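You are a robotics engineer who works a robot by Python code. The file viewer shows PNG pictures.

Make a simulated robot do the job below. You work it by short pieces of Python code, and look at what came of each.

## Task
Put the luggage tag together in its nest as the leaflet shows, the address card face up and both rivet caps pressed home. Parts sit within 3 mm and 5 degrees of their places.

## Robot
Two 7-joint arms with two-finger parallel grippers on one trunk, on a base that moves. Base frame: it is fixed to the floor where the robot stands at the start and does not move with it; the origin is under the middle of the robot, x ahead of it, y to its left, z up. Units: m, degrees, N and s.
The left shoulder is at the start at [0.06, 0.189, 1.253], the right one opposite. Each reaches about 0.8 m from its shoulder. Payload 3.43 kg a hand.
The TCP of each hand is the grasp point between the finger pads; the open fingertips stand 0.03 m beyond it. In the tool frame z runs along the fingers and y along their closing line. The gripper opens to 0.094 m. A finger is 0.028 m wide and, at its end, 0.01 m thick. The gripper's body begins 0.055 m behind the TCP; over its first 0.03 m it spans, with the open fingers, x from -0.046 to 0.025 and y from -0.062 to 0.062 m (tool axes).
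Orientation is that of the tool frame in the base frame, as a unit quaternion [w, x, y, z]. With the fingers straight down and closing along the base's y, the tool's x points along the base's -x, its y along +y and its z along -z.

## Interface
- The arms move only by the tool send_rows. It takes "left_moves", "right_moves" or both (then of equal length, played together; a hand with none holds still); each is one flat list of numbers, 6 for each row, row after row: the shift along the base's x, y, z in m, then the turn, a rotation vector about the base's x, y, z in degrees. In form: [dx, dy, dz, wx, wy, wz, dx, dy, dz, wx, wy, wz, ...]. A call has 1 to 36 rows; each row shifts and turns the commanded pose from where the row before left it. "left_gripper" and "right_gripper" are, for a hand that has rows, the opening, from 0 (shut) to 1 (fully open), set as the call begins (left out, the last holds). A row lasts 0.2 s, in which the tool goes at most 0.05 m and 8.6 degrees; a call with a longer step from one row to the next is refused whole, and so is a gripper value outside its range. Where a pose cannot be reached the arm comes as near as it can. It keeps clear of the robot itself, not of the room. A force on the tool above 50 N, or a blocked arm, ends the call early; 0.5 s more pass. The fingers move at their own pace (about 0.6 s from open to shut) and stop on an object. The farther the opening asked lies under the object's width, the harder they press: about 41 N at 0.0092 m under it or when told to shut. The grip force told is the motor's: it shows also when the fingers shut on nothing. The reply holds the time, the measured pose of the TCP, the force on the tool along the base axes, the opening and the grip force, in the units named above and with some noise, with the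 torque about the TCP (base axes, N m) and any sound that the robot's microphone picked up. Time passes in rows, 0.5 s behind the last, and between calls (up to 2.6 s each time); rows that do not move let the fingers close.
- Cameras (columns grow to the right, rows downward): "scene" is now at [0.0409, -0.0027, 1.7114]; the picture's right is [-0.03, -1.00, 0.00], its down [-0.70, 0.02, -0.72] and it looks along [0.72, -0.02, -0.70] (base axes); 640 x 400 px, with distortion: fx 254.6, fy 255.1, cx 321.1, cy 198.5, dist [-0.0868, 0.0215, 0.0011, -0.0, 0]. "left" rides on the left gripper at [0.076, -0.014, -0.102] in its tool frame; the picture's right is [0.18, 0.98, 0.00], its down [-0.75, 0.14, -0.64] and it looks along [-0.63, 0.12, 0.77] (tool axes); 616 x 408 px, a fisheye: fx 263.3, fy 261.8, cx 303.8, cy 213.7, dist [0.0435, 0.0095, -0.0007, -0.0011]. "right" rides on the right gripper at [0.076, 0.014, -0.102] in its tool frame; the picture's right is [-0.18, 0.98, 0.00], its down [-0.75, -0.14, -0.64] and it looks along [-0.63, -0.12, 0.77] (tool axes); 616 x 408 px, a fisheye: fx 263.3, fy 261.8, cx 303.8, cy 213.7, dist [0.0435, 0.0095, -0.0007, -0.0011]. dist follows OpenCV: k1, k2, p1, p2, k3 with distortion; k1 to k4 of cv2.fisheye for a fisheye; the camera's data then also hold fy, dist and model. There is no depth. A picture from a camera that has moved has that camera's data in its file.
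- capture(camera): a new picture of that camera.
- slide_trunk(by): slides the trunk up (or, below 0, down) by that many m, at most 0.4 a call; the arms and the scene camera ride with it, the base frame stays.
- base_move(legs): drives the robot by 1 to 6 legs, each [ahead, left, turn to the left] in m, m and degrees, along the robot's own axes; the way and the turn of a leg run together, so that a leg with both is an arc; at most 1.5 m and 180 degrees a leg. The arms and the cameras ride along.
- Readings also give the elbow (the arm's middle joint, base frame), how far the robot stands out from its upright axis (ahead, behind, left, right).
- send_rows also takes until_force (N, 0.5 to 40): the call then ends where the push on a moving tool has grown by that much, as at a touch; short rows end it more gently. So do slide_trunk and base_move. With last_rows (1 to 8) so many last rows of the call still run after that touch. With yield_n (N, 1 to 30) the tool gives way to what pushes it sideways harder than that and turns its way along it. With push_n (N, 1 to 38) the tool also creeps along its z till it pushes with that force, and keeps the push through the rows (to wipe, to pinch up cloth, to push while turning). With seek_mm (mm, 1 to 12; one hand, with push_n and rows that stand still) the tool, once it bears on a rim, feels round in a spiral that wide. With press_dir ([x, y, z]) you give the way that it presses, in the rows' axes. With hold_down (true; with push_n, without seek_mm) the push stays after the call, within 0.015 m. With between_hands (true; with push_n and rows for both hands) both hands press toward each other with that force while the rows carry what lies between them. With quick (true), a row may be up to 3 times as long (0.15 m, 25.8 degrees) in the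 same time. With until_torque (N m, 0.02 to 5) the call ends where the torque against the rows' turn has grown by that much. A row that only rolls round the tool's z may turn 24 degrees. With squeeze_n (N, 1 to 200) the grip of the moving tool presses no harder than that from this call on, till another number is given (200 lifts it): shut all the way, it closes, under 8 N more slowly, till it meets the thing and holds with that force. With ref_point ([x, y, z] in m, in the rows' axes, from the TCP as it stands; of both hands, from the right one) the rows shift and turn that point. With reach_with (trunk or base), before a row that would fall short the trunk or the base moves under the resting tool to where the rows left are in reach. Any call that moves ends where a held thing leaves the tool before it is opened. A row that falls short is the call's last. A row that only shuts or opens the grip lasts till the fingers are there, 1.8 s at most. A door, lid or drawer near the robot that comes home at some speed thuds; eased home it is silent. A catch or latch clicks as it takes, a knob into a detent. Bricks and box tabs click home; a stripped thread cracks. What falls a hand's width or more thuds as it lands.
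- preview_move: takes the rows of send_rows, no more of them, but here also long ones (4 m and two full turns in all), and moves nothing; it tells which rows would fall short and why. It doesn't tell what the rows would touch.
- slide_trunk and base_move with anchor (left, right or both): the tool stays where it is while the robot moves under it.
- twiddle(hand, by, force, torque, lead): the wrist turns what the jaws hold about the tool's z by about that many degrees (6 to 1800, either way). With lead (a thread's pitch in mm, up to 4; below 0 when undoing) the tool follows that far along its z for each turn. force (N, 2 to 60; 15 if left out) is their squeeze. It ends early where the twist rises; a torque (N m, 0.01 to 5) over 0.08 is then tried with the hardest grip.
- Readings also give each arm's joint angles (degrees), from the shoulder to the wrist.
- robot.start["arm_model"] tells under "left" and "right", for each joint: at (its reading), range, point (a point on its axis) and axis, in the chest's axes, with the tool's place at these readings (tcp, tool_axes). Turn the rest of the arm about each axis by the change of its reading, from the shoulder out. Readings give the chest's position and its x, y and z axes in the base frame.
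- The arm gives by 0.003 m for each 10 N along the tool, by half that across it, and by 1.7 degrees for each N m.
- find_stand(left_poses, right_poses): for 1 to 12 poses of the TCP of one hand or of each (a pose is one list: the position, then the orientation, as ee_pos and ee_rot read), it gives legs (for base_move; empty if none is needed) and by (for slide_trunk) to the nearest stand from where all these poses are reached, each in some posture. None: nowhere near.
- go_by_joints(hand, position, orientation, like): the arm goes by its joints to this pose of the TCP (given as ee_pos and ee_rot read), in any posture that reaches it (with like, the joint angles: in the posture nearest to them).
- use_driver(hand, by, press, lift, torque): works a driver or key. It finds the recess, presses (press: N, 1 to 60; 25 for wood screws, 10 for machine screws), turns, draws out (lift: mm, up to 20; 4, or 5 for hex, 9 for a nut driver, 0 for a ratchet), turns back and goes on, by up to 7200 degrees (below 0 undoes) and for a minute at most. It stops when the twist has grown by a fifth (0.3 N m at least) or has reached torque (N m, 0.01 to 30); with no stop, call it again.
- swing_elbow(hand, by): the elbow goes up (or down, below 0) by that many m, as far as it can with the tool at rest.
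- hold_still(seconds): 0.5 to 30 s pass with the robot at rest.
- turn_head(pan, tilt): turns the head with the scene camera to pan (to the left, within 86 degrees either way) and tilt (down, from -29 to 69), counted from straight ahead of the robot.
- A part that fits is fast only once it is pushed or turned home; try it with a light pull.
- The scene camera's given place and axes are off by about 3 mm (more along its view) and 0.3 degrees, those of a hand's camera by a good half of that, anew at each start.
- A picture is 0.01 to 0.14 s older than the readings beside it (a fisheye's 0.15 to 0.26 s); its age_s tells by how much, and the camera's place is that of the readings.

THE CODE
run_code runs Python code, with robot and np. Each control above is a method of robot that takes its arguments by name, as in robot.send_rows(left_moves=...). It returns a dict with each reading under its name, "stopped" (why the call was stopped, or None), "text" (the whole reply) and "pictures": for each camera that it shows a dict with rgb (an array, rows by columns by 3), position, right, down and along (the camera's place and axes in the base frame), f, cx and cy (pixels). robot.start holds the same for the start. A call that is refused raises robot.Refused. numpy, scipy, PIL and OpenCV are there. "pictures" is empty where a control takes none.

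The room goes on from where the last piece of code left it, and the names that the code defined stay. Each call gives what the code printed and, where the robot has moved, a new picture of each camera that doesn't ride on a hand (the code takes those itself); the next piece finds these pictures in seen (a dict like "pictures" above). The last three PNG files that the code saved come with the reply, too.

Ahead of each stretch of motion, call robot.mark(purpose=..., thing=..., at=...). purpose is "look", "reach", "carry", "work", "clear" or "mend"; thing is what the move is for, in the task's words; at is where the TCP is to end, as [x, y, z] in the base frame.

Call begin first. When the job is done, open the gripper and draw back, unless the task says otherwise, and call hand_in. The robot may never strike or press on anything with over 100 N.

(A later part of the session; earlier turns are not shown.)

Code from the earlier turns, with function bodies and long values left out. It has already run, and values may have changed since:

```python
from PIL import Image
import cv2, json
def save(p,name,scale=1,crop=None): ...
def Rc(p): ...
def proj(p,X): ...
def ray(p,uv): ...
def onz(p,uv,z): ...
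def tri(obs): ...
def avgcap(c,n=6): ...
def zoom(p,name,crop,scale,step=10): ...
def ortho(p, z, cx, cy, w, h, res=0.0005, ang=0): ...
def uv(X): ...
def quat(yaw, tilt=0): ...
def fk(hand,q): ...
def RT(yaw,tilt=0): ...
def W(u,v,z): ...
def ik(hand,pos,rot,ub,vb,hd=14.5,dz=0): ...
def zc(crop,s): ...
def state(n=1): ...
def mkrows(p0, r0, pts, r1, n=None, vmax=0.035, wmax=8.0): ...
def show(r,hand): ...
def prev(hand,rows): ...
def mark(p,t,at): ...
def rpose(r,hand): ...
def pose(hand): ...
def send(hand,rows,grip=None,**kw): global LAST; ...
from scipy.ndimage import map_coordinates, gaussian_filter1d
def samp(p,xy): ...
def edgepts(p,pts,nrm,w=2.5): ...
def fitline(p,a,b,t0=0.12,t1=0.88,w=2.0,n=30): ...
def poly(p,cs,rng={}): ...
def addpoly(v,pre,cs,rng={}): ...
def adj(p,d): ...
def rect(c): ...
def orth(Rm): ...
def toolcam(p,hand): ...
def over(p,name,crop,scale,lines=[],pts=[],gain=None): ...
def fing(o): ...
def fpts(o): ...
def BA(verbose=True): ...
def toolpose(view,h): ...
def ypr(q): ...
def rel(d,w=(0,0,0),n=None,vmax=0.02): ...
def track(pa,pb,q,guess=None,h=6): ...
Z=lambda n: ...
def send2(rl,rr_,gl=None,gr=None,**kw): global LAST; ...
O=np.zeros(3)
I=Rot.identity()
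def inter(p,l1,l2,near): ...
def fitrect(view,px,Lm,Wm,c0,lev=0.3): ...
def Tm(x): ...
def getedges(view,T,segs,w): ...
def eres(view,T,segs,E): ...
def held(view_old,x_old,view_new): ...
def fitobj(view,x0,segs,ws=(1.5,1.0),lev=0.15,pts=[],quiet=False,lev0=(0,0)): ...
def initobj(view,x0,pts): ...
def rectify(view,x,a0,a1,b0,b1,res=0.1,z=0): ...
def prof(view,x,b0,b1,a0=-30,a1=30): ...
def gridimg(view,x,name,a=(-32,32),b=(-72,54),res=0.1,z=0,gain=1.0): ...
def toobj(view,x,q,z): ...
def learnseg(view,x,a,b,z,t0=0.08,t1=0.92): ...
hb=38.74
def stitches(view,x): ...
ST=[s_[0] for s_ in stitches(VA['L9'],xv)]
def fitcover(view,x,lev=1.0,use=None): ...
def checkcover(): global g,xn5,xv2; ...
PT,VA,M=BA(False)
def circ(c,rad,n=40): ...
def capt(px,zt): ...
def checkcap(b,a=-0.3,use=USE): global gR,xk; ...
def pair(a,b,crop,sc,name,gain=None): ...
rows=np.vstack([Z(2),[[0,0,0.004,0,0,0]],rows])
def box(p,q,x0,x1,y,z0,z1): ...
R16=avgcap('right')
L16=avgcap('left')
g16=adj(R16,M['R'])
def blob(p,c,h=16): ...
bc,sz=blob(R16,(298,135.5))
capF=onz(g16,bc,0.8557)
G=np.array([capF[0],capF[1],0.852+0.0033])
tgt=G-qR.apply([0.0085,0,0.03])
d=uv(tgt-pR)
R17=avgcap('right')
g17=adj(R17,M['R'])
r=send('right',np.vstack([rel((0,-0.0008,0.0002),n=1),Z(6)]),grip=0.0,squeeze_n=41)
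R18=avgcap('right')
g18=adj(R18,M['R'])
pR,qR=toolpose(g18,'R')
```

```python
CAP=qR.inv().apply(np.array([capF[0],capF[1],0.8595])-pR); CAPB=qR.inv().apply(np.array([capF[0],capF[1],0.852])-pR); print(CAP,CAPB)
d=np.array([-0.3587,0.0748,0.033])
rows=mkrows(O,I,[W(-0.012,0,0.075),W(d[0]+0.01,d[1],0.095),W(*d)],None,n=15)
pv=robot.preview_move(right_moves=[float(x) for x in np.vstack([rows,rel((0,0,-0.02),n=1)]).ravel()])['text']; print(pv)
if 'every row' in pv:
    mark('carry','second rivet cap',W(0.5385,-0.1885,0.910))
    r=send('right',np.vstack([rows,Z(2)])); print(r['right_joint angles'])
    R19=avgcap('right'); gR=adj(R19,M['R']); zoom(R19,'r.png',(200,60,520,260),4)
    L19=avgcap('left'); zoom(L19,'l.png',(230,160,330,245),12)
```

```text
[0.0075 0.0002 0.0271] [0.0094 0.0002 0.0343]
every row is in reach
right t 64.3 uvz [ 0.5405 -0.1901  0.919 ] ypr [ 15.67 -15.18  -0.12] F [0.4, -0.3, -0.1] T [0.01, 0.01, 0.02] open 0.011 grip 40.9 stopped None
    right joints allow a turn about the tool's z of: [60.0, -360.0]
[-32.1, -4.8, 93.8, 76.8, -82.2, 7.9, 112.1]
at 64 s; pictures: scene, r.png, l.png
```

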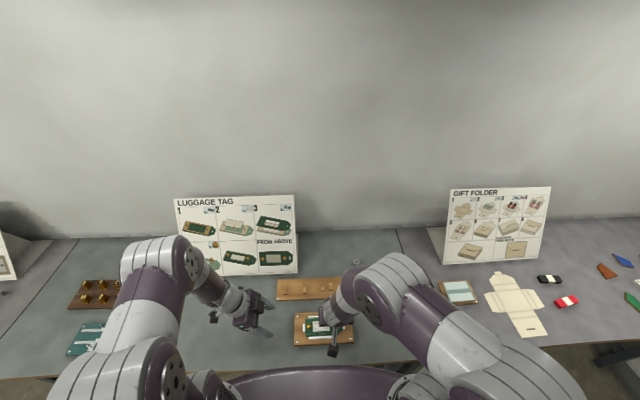

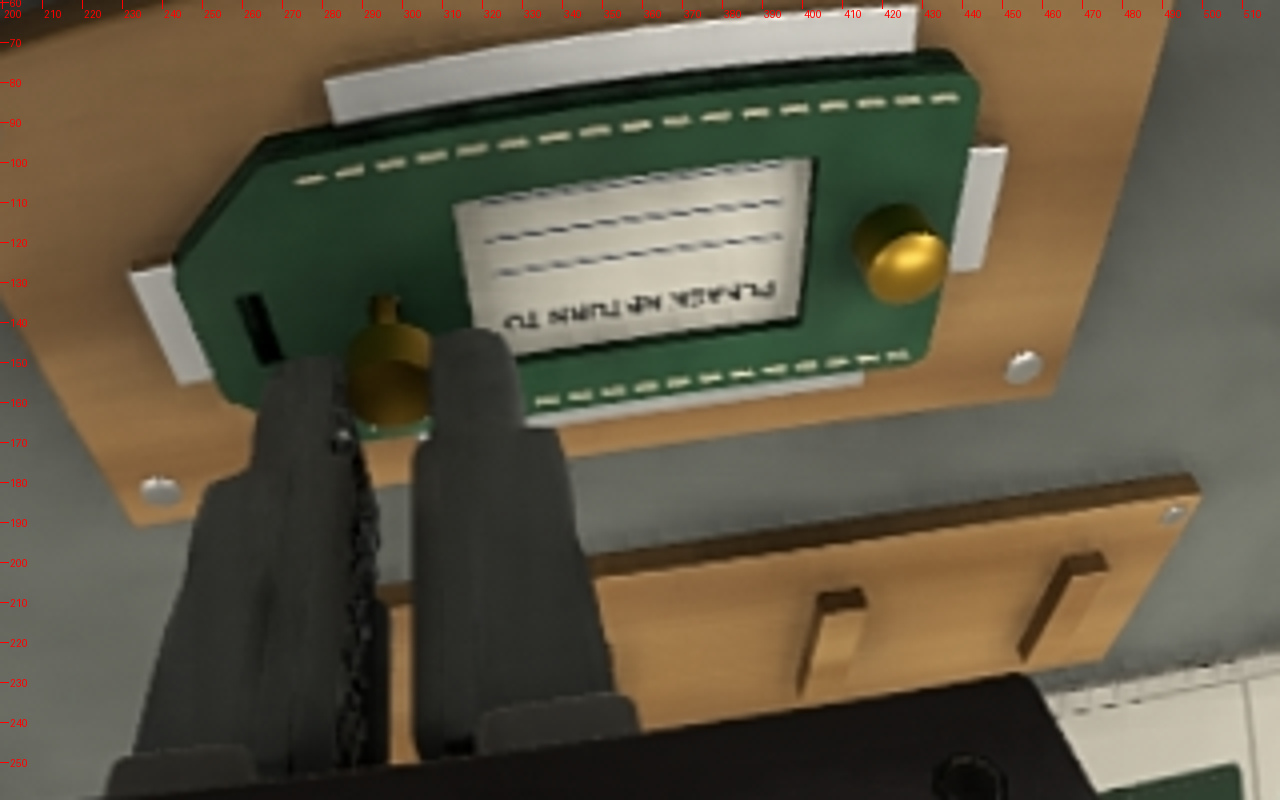

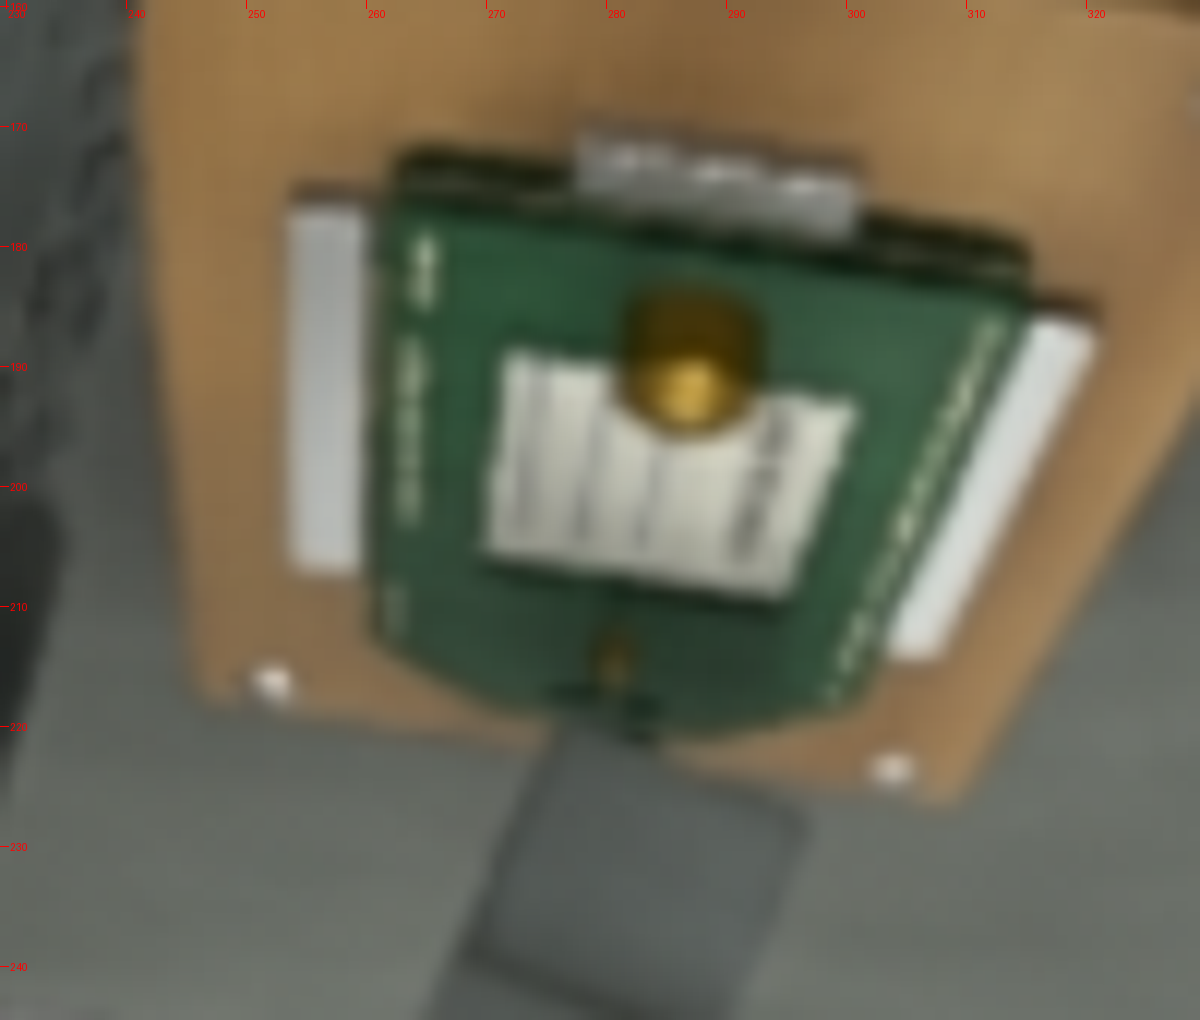

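```python
k19=zc((200,60),4); USE2=list(range(0,11))+list(range(17,34))
xi=initobj(gR,[538.5,-150,873.5,15.6,0,0],[(ST[17],k19(945,98)),(ST[33],k19(311,180)),(ST[0],k19(898,355)),(ST[11],k19(547,401))])
xk=fitcover(gR,xi,lev=0.15,use=USE2)
pR,qR=toolpose(gR,'R'); ct=pR+qR.apply(CAP); cb=pR+qR.apply(CAPB); hole=Tm(xk)([[0,-hb,0]])[0]
print(ypr(qR),'hole - cap bottom',uv((hole-cb)*1000),'low corner',uv((pR+qR.apply([0.014,0,0.03])-hole)*1000))
cr=(277,125,322,175)
A=over(g18,None,cr,16,[circ([capF[0],capF[1],z],0.0065) for z in (0.852,0.8595)],gain=(5,110)); B=over(gR,None,cr,16,[circ(ct,0.0065),circ(cb,0.0065),circ(hole,0.0025)],gain=(5,110))
im=Image.new('RGB',(1440,800)); im.paste(A,(0,0)); im.paste(B,(720,0)); im.save('r.png')
gL=adj(L19,M['L']); kl=zc((230,160),12)
xl=initobj(gL,xk,[((-15.96,25.8,0),kl(503,347)),((15.96,25.8,0),kl(862,400)),((15.96,-25.8,0),kl(782,619)),((-15.96,-25.8,0),kl(479,572))])
for q,b in [((613,676),-hb),((562,705),-hb+12),((815,812),-hb+12),((688,385),hb)]:
    o=toobj(gL,xl,kl(*q),0);o2=toobj(gL,xl,kl(*q),5); t=(b-o[1])/(o2[1]-o[1]); print(o+t*(o2-o))
print('model corners',[uv((pR+qR.apply([s*0.014,0.012,0.03])-hole)*1000) for s in (1,-1)])
h1=Tm(xk)([[0,hb,0]])[0]; over(gR,'c1.png',(400,100,450,145),16,[circ(h1,0.0065),circ(h1+[0,0,0.0075],0.0065)],gain=(5,170))
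```

```text
cover [ 539.5  -150.17  874.15   15.36    0.18   -0.1 ] rms px 0.16
[ 15.67 -15.19  -0.05] hole - cap bottom [ -0.3814  -0.5229 -11.5635] low corner [-5.1832  0.1784 14.5482]
[ -0.2619 -38.74     4.2014]
[ -5.4558 -26.74    12.7808]
[ 21.345  -26.74    20.4589]
[-0.0835 38.74    7.4698]
model corners [array([-5.4247, 12.1759, 14.5389]), array([21.5918, 12.7255, 21.8741])]
at 64 s; pictures: r.png, c1.png
```

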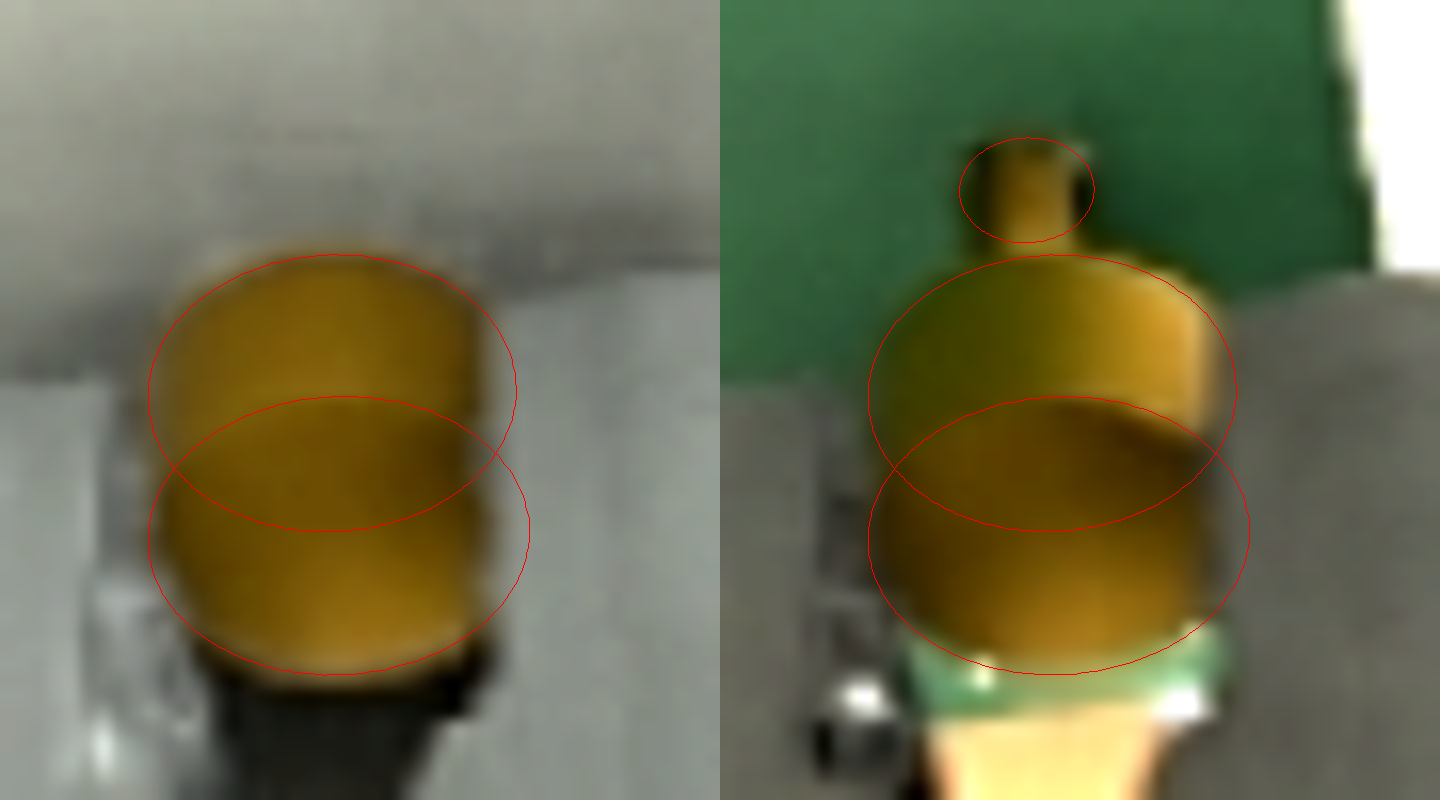

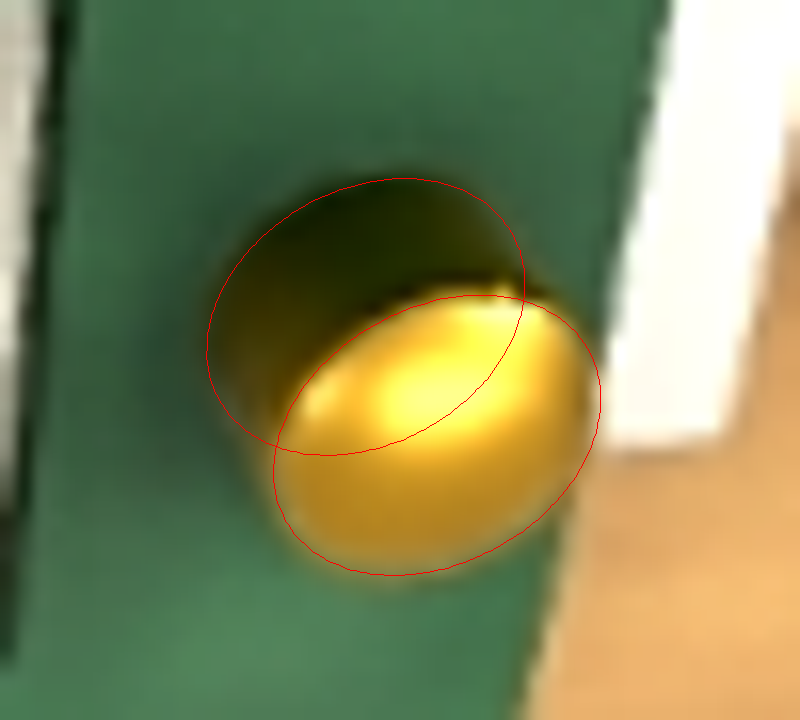

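```python
rows=np.vstack([rel((-0.0005,-0.0005,-0.005),n=2),np.tile([0,0,-0.0008,0,0,0],(9,1))])
r=send('right',rows,until_force=3.5)
r=robot.hold_still(seconds=0.5); LAST=r; show(r,'right'); print(r['right_mean force'])
def checkcap2():
    global gR,xk
    gR=adj(avgcap('right'),M['R']); best=None
    im=gR['rgb'][...,0].astype(float); P_=np.array(ST)[USE2]
    for du in np.arange(-4,4.1,0.5):
        for dv in np.arange(-2.5,2.6,0.5):
            x=np.array([538.5+du,-150.0+dv,874.2,15.45,0,0]); q=proj(gR,Tm(x)(P_)); sc=map_coordinates(im,[q[:,1],q[:,0]],order=1).sum()
            if best is None or sc>best[0]: best=(sc,x)
    xk=fitcover(gR,best[1],lev=0.15,use=USE2)
    pR,qR=toolpose(gR,'R'); ct=pR+qR.apply(CAP); cb=pR+qR.apply(CAPB); hole=Tm(xk)([[0,-hb,0]])[0]
    print(ypr(qR),'hole - cap bottom',uv((hole-cb)*1000),'low corner',uv((pR+qR.apply([0.014,0,0.03])-hole)*1000))
    over(gR,'r.png',(260,110,340,185),12,[circ(ct,0.0065),circ(cb,0.0065)],circ(hole,0.0065,13),gain=(5,130))
    zoom(avgcap('left'),'l.png',(230,160,330,245),10)
checkcap2()
```

```text
right t 66.7 uvz [ 0.5381 -0.1882  0.9084] ypr [ 15.8  -15.16  -0.25] F [-0.8, 0.2, -0.7] T [-0.02, 0.03, 0.03] open 0.011 grip 41.0 stopped stopped in row 10 (right hand): the force on the tool changed by as much as was asked; the commanded pose now lies on the row's line, as far along as the tool got
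    right joints allow a turn about the tool's z of: [50.0, -360.0]
    stopped in row 10 (right hand): the force on the tool changed by as much as was asked; the commanded pose now lies on the row's line, as far along as the tool got
right t 67.2 uvz [ 0.5381 -0.1881  0.9085] ypr [ 15.79 -15.18  -0.13] F [0.4, -0.1, 0.2] T [0.01, -0.03, 0.02] open 0.011 grip 40.9 stopped None
[0.24, -0.29, 0.17]
cover [ 537.79 -149.01  874.4    15.45    0.21   -0.19] rms px 0.22
[ 15.8  -15.28  -0.21] hole - cap bottom [-0.4117 -0.1031 -0.6561] low corner [-5.1576 -0.2424  3.632 ]
at 67 s; pictures: scene, r.png, l.png
```

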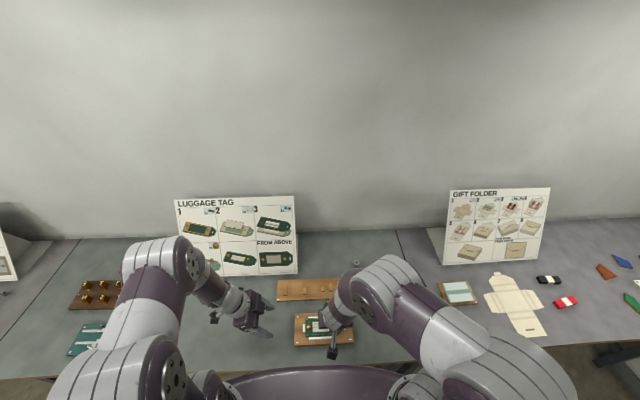

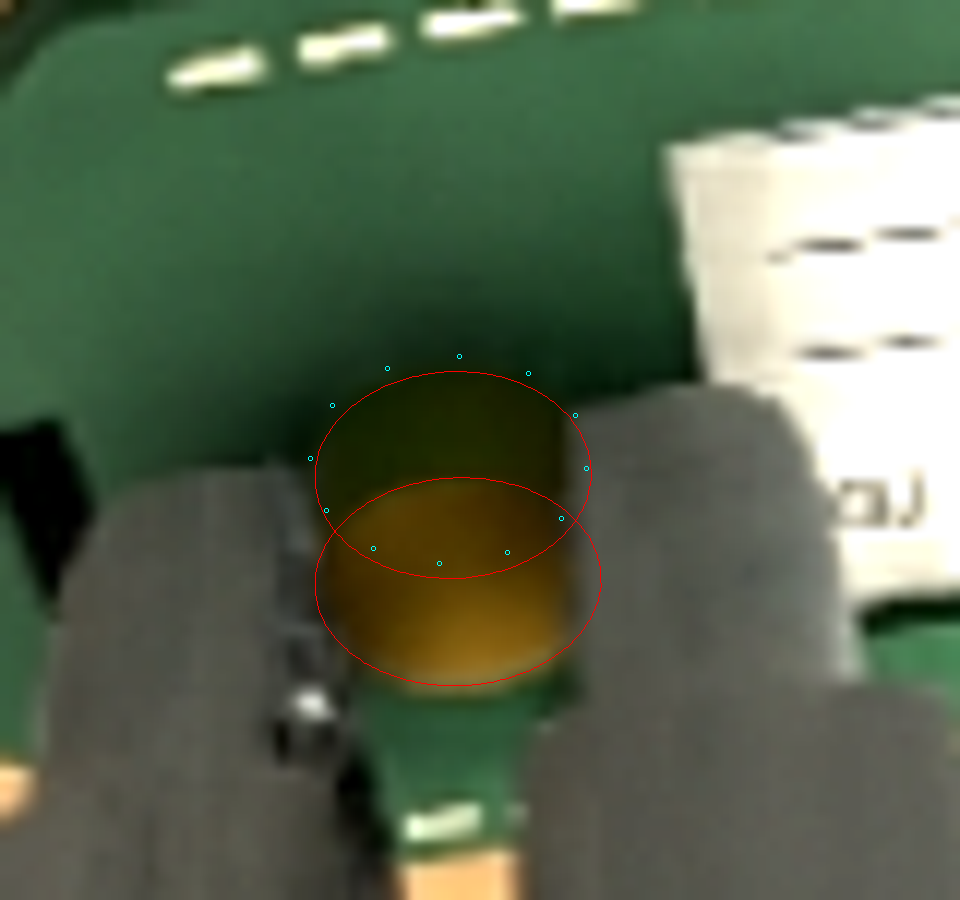

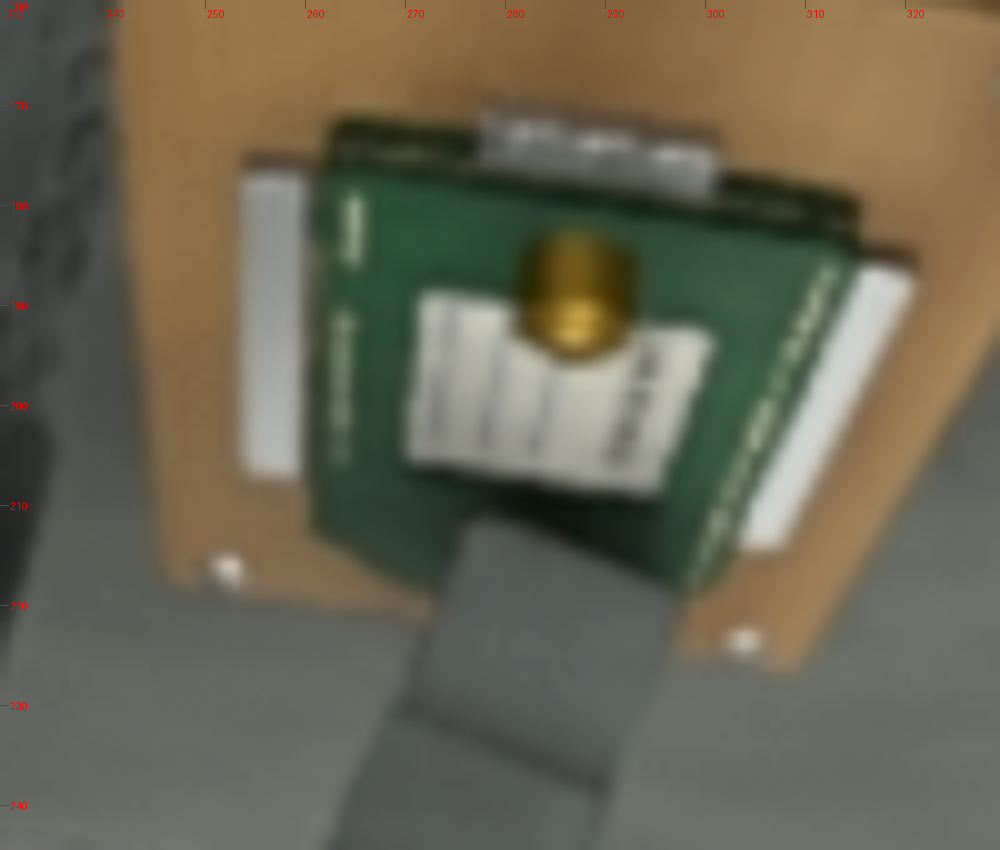

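```python
mark('work','second rivet cap',W(0.538,-0.188,0.906))
try:
    r=send('right',Z(7),push_n=25,press_dir=[0.0,0.0,-1.0])
except robot.Refused as e:
    print('refused',e); r=send('right',np.tile([0,0,-0.0012,0,0,0],(9,1)),until_force=25)
print(r.get('right_mean force'))
checkcap2(); Ra=avgcap('right'); La=avgcap('left')
```

```text
right t 68.8 uvz [ 0.5384 -0.1879  0.908 ] ypr [ 15.81 -15.64  -0.2 ] F [0.2, -1.1, 24.2] T [-0.06, 0.02, 0.01] open 0.0112 grip 40.6 stopped None
    right joints allow a turn about the tool's z of: [40.0, -360.0]
    heard: snap
[-0.1, -1.74, 20.75]
cover [ 538.17 -148.36  873.77   15.35    0.18    0.03] rms px 0.16
[ 15.68 -15.61  -0.07] hole - cap bottom [-0.5501  0.2668  1.3298] low corner [-5.0362 -0.6113  1.6141]
at 69 s; pictures: scene, r.png, l.png
```

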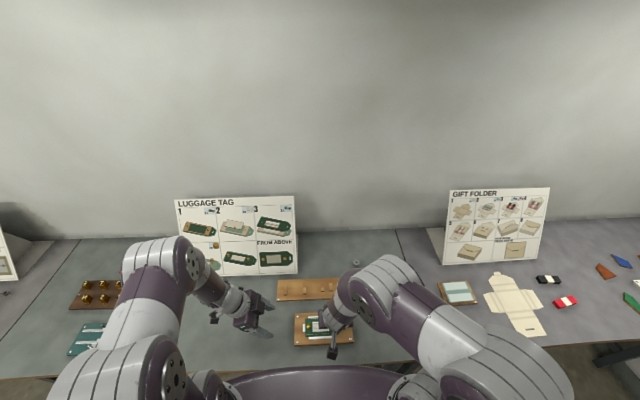

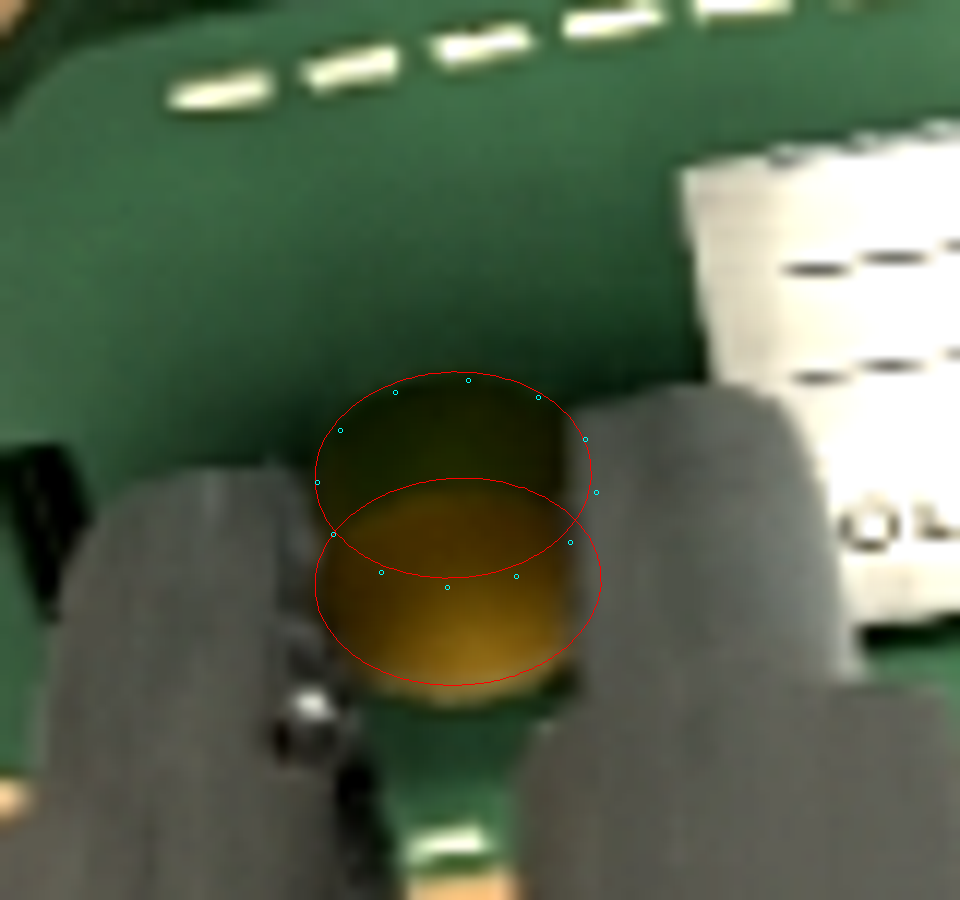

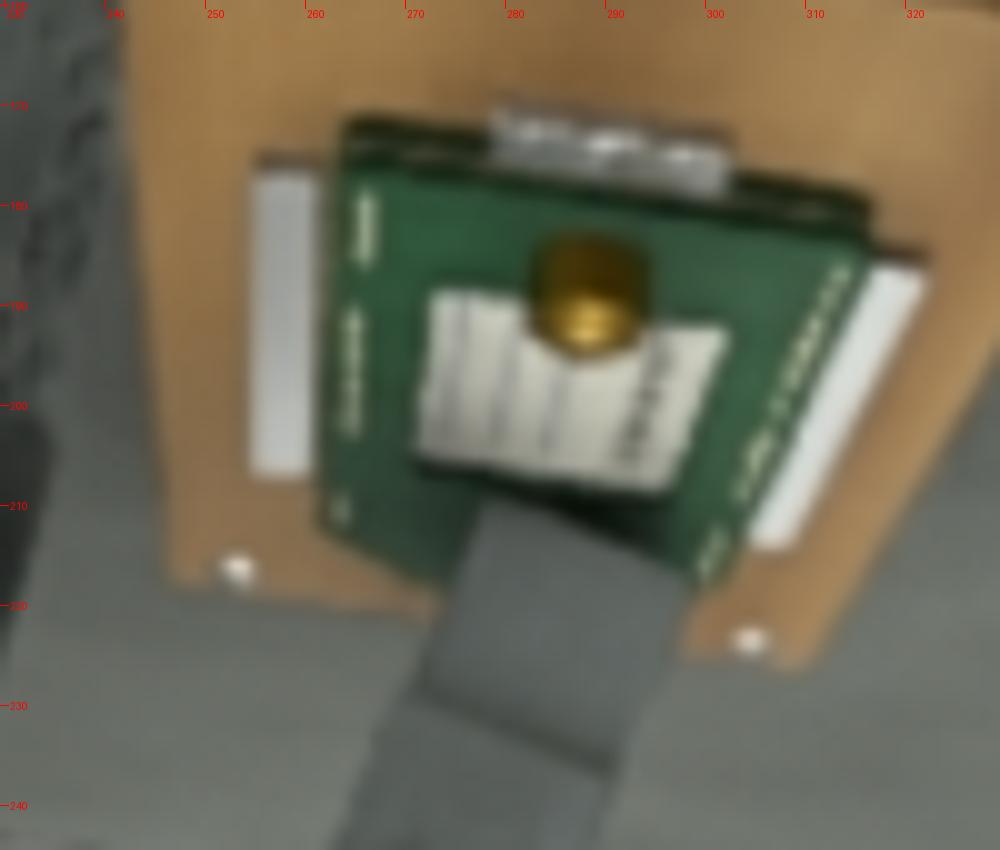

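```python
r=send('right',np.vstack([rel((0,0,0.0094),n=5),Z(2)])); print(r.get('right_mean force'))
Rb=avgcap('right'); Lb=avgcap('left')
checkcap2()
pair(Ra,Rb,(220,70,350,190),6,'r.png',(5,170)); pair(La,Lb,(245,160,330,228),9,'l.png',(5,170))
```

```text
right t 70.3 uvz [ 0.5378 -0.1906  0.9099] ypr [ 15.91 -15.29  -0.16] F [0.2, -0.8, -0.5] T [-0.01, -0.03, 0.01] open 0.0112 grip 40.5 stopped None
    right joints allow a turn about the tool's z of: [50.0, -360.0]
[0.03, -0.02, -0.57]
cover [ 536.64 -149.31  875.93   15.36    0.45   -0.2 ] rms px 0.2
[ 15.79 -15.35  -0.19] hole - cap bottom [-0.5266  0.2969  1.2687] low corner [-5.046  -0.6424  1.7011]
at 70 s; pictures: scene, r.png, l.png
```

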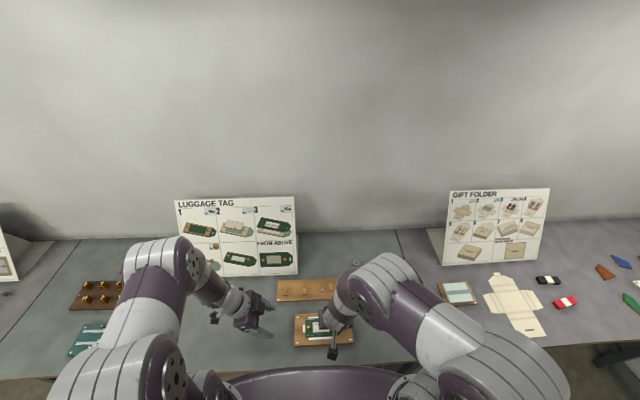

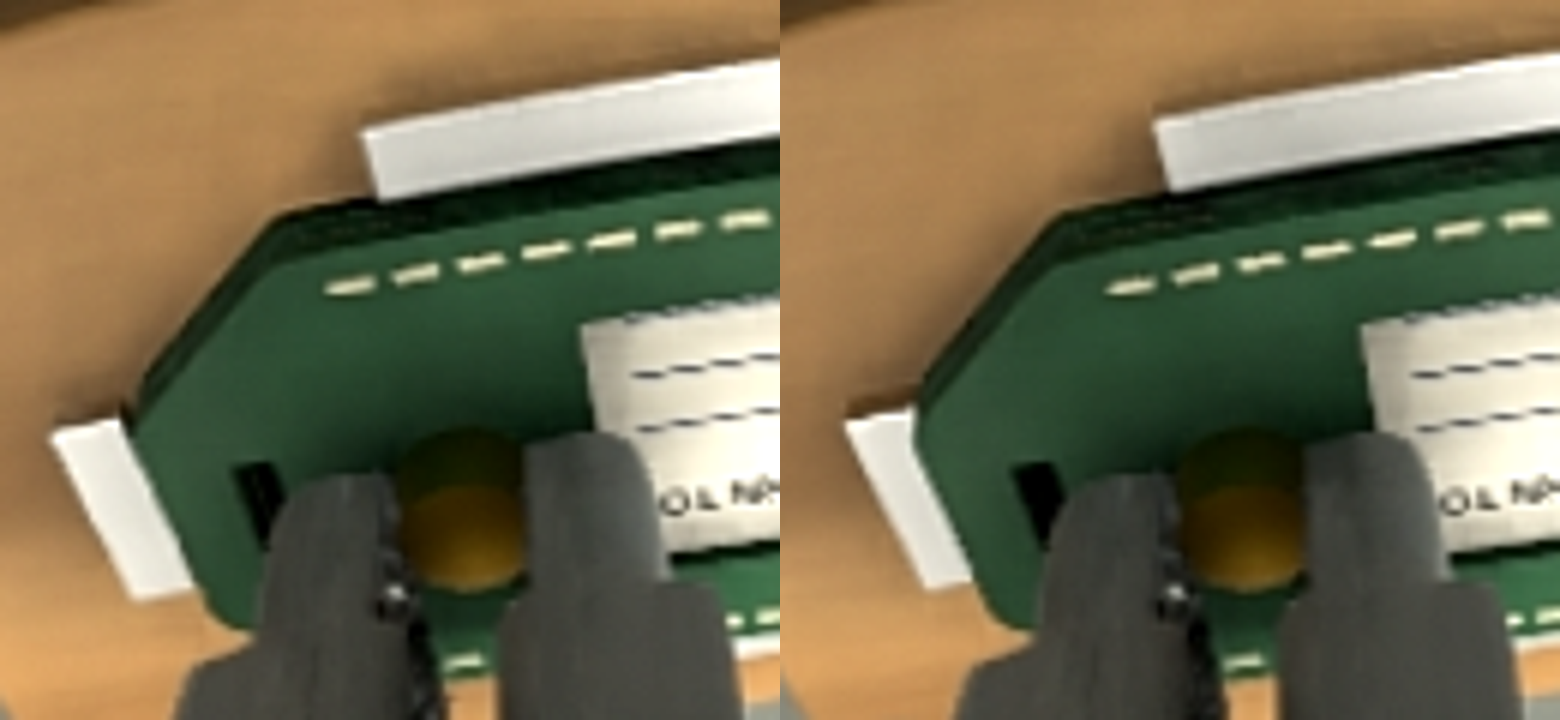

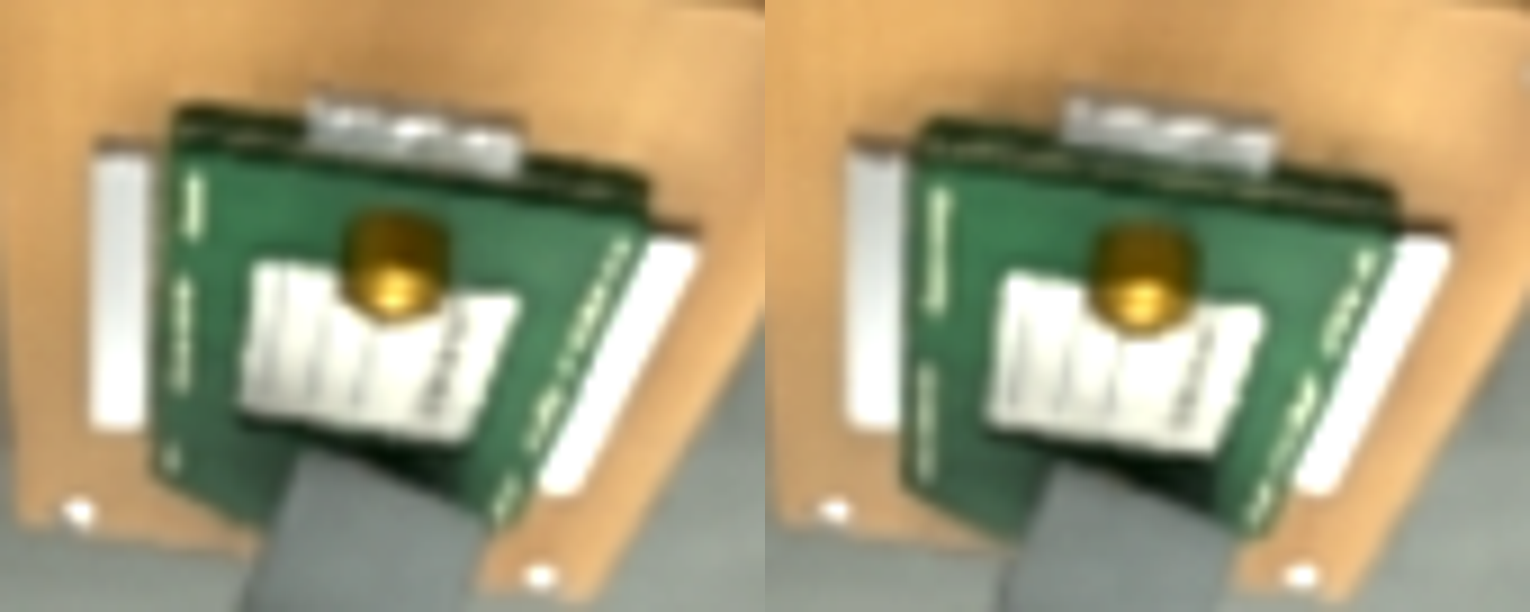

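```python
r=send('right',np.vstack([rel((0.0004,0.0006,-0.0006),n=1),np.tile([0,0,-0.0007,0,0,0],(4,1)),Z(1)]),until_force=4)
r=robot.hold_still(seconds=0.5); LAST=r; show(r,'right'); print(r['right_mean force'])
Rb=avgcap('right'); Lb=avgcap('left')
checkcap2()
pair(Ra,Rb,(220,70,350,190),6,'r.png',(5,170)); pair(La,Lb,(245,160,330,228),9,'l.png',(5,170))
```

```text
right t 72.0 uvz [ 0.5383 -0.1891  0.9083] ypr [ 15.93 -15.42  -0.18] F [-0.5, -0.3, 0.4] T [-0.01, -0.01, 0.0] open 0.0112 grip 40.3 stopped stopped in row 6 (right hand): the force on the tool changed by as much as was asked; the commanded pose now lies on the row's line, as far along as the tool got
    right joints allow a turn about the tool's z of: [50.0, -360.0]
    stopped in row 6 (right hand): the force on the tool changed by as much as was asked; the commanded pose now lies on the row's line, as far along as the tool got
right t 72.5 uvz [ 0.5383 -0.189   0.9083] ypr [ 15.91 -15.29  -0.16] F [-0.7, 0.0, 0.4] T [-0.02, -0.01, 0.02] open 0.0112 grip 41.0 stopped None
[0.01, -0.32, 0.72]
cover [ 536.46 -150.    873.71   15.45    0.34   -0.18] rms px 0.2
[ 15.77 -15.26  -0.21] hole - cap bottom [-0.516   0.2961  1.2813] low corner [-5.0523 -0.6393  1.6967]
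at 72 s; pictures: scene, r.png, l.png
```

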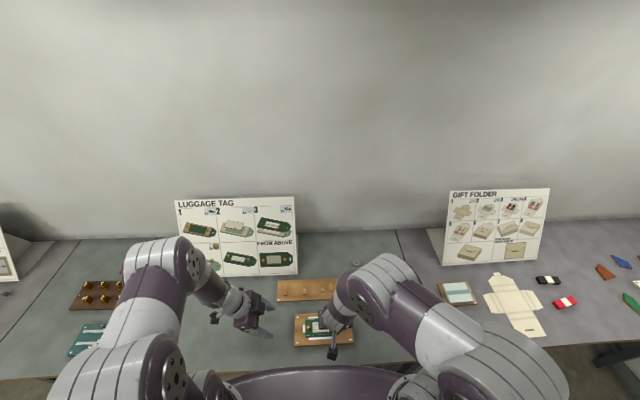

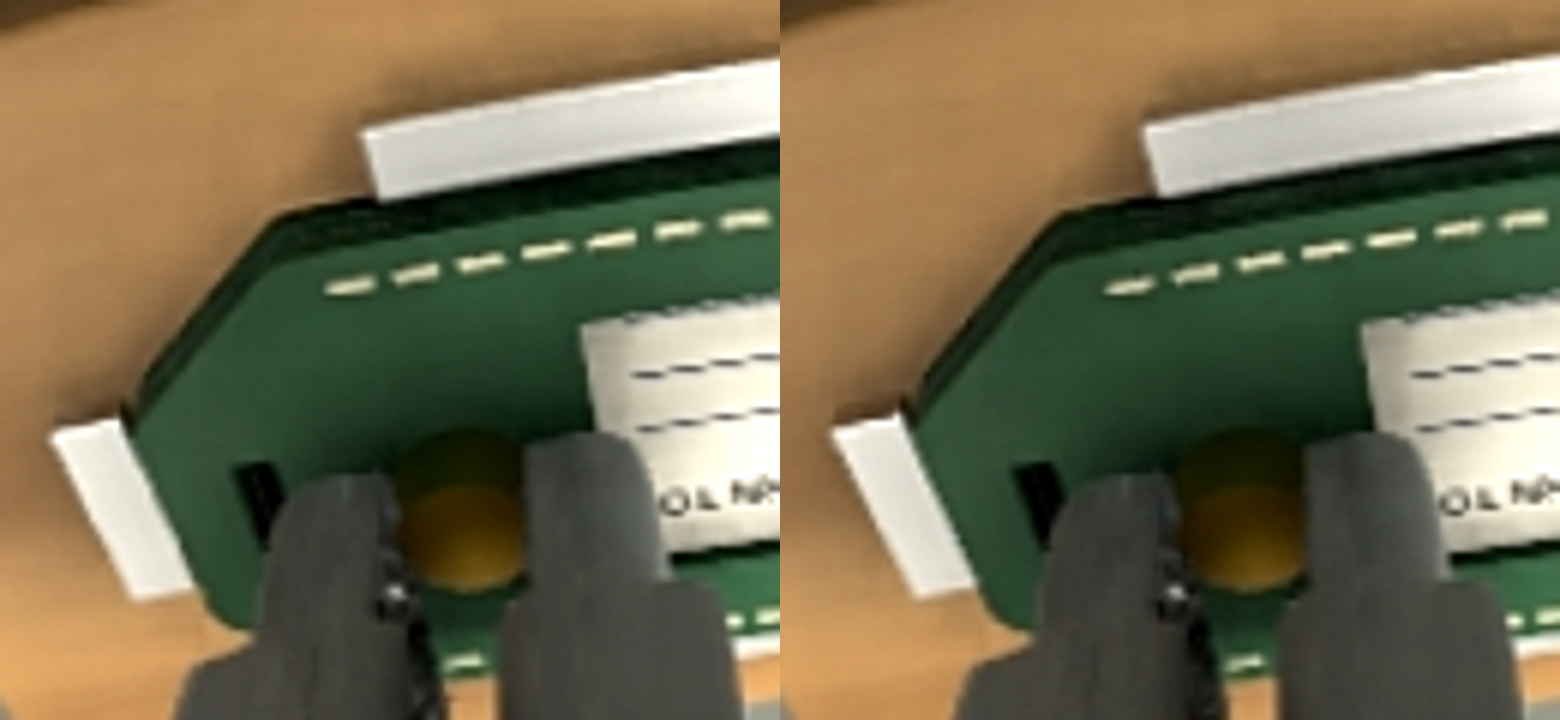

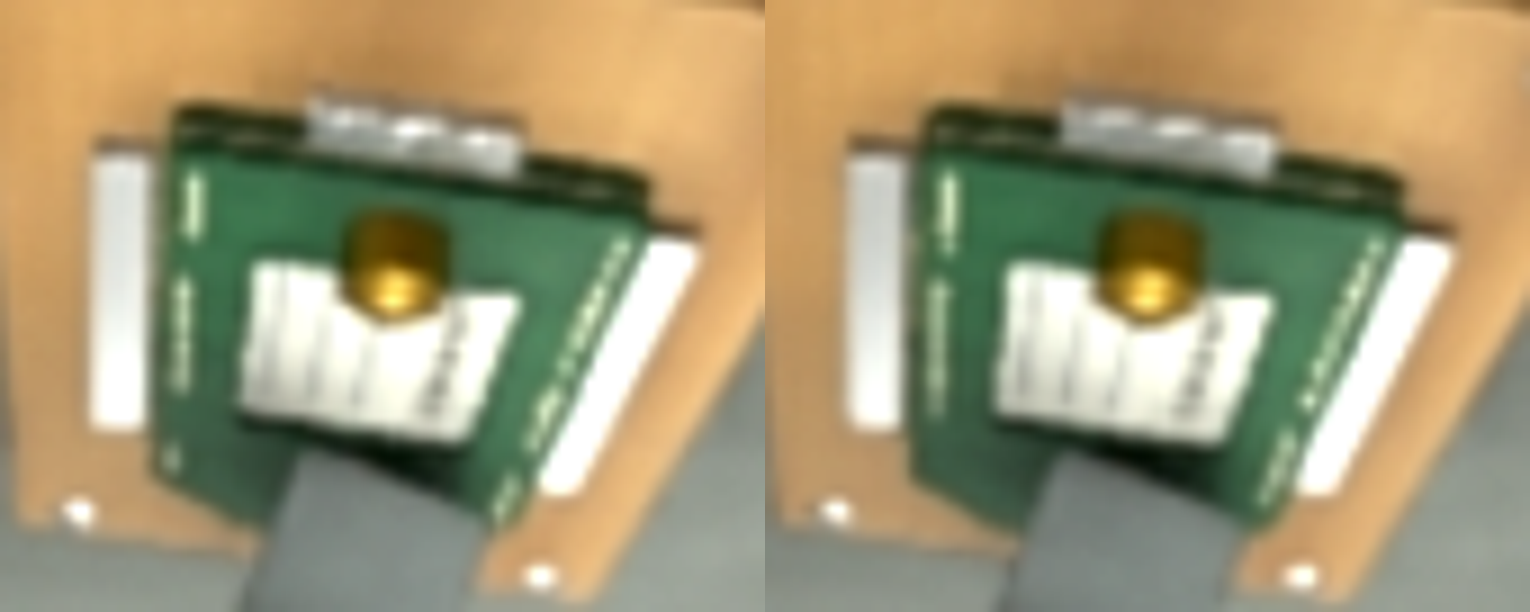

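```python
p,q=pose('right')
rr_=mkrows(p,q,[p+[0,0,0.07],W(0.545,-0.27,1.03)],None,n=8)
rr_[2:,3:]=mkrows(p,q,[W(0.545,-0.27,1.03)],RT(15.7,0),n=6)[:,3:]
rl=rel((0,0.04,0.06),n=8)
pv=robot.preview_move(left_moves=[float(x) for x in rl.ravel()],right_moves=[float(x) for x in rr_.ravel()])['text']; print(pv)
mark('clear','luggage tag',W(0.545,-0.27,1.03))
r=send('right',Z(1),grip=0.040)
if 'every row' in pv:
    r=send2(rl,np.vstack([rr_,Z(2)]))
Rf=avgcap('right'); Lf=avgcap('left'); Sf=avgcap('scene')
gR=adj(Rf,M['R']); gL=adj(Lf,M['L'])
def around(view,name,hw,hh,sc):
    c=proj(view,W(0.538,-0.157,0.872))[0].astype(int); im=over(view,None,(max(0,c[0]-hw),max(0,c[1]-hh),c[0]+hw,c[1]+hh),sc); im.rotate(180).save(name)
around(gR,'r.png',85,55,8); around(gL,'l.png',55,45,12); save(Sf,'s.png',3,(50,170,560,380))
```

```text
right hand would fall short: row 7 (row 7: joint 4 at its end (1 is at the shoulder); short by 0.009 m and 1.0 degrees; another posture of the arm reaches the last pose; with reach_with the robot looks for a place from which the rows are in reach)
right t 73.1 uvz [ 0.5406 -0.1895  0.9083] ypr [ 15.91 -15.29  -0.16] F [0.5, -0.2, 0.6] T [-0.02, -0.01, -0.02] open 0.0402 grip 0.0 stopped None
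    right joints allow a turn about the tool's z of: [50.0, -360.0]
at 73 s; pictures: scene, r.png, l.png, s.png
```

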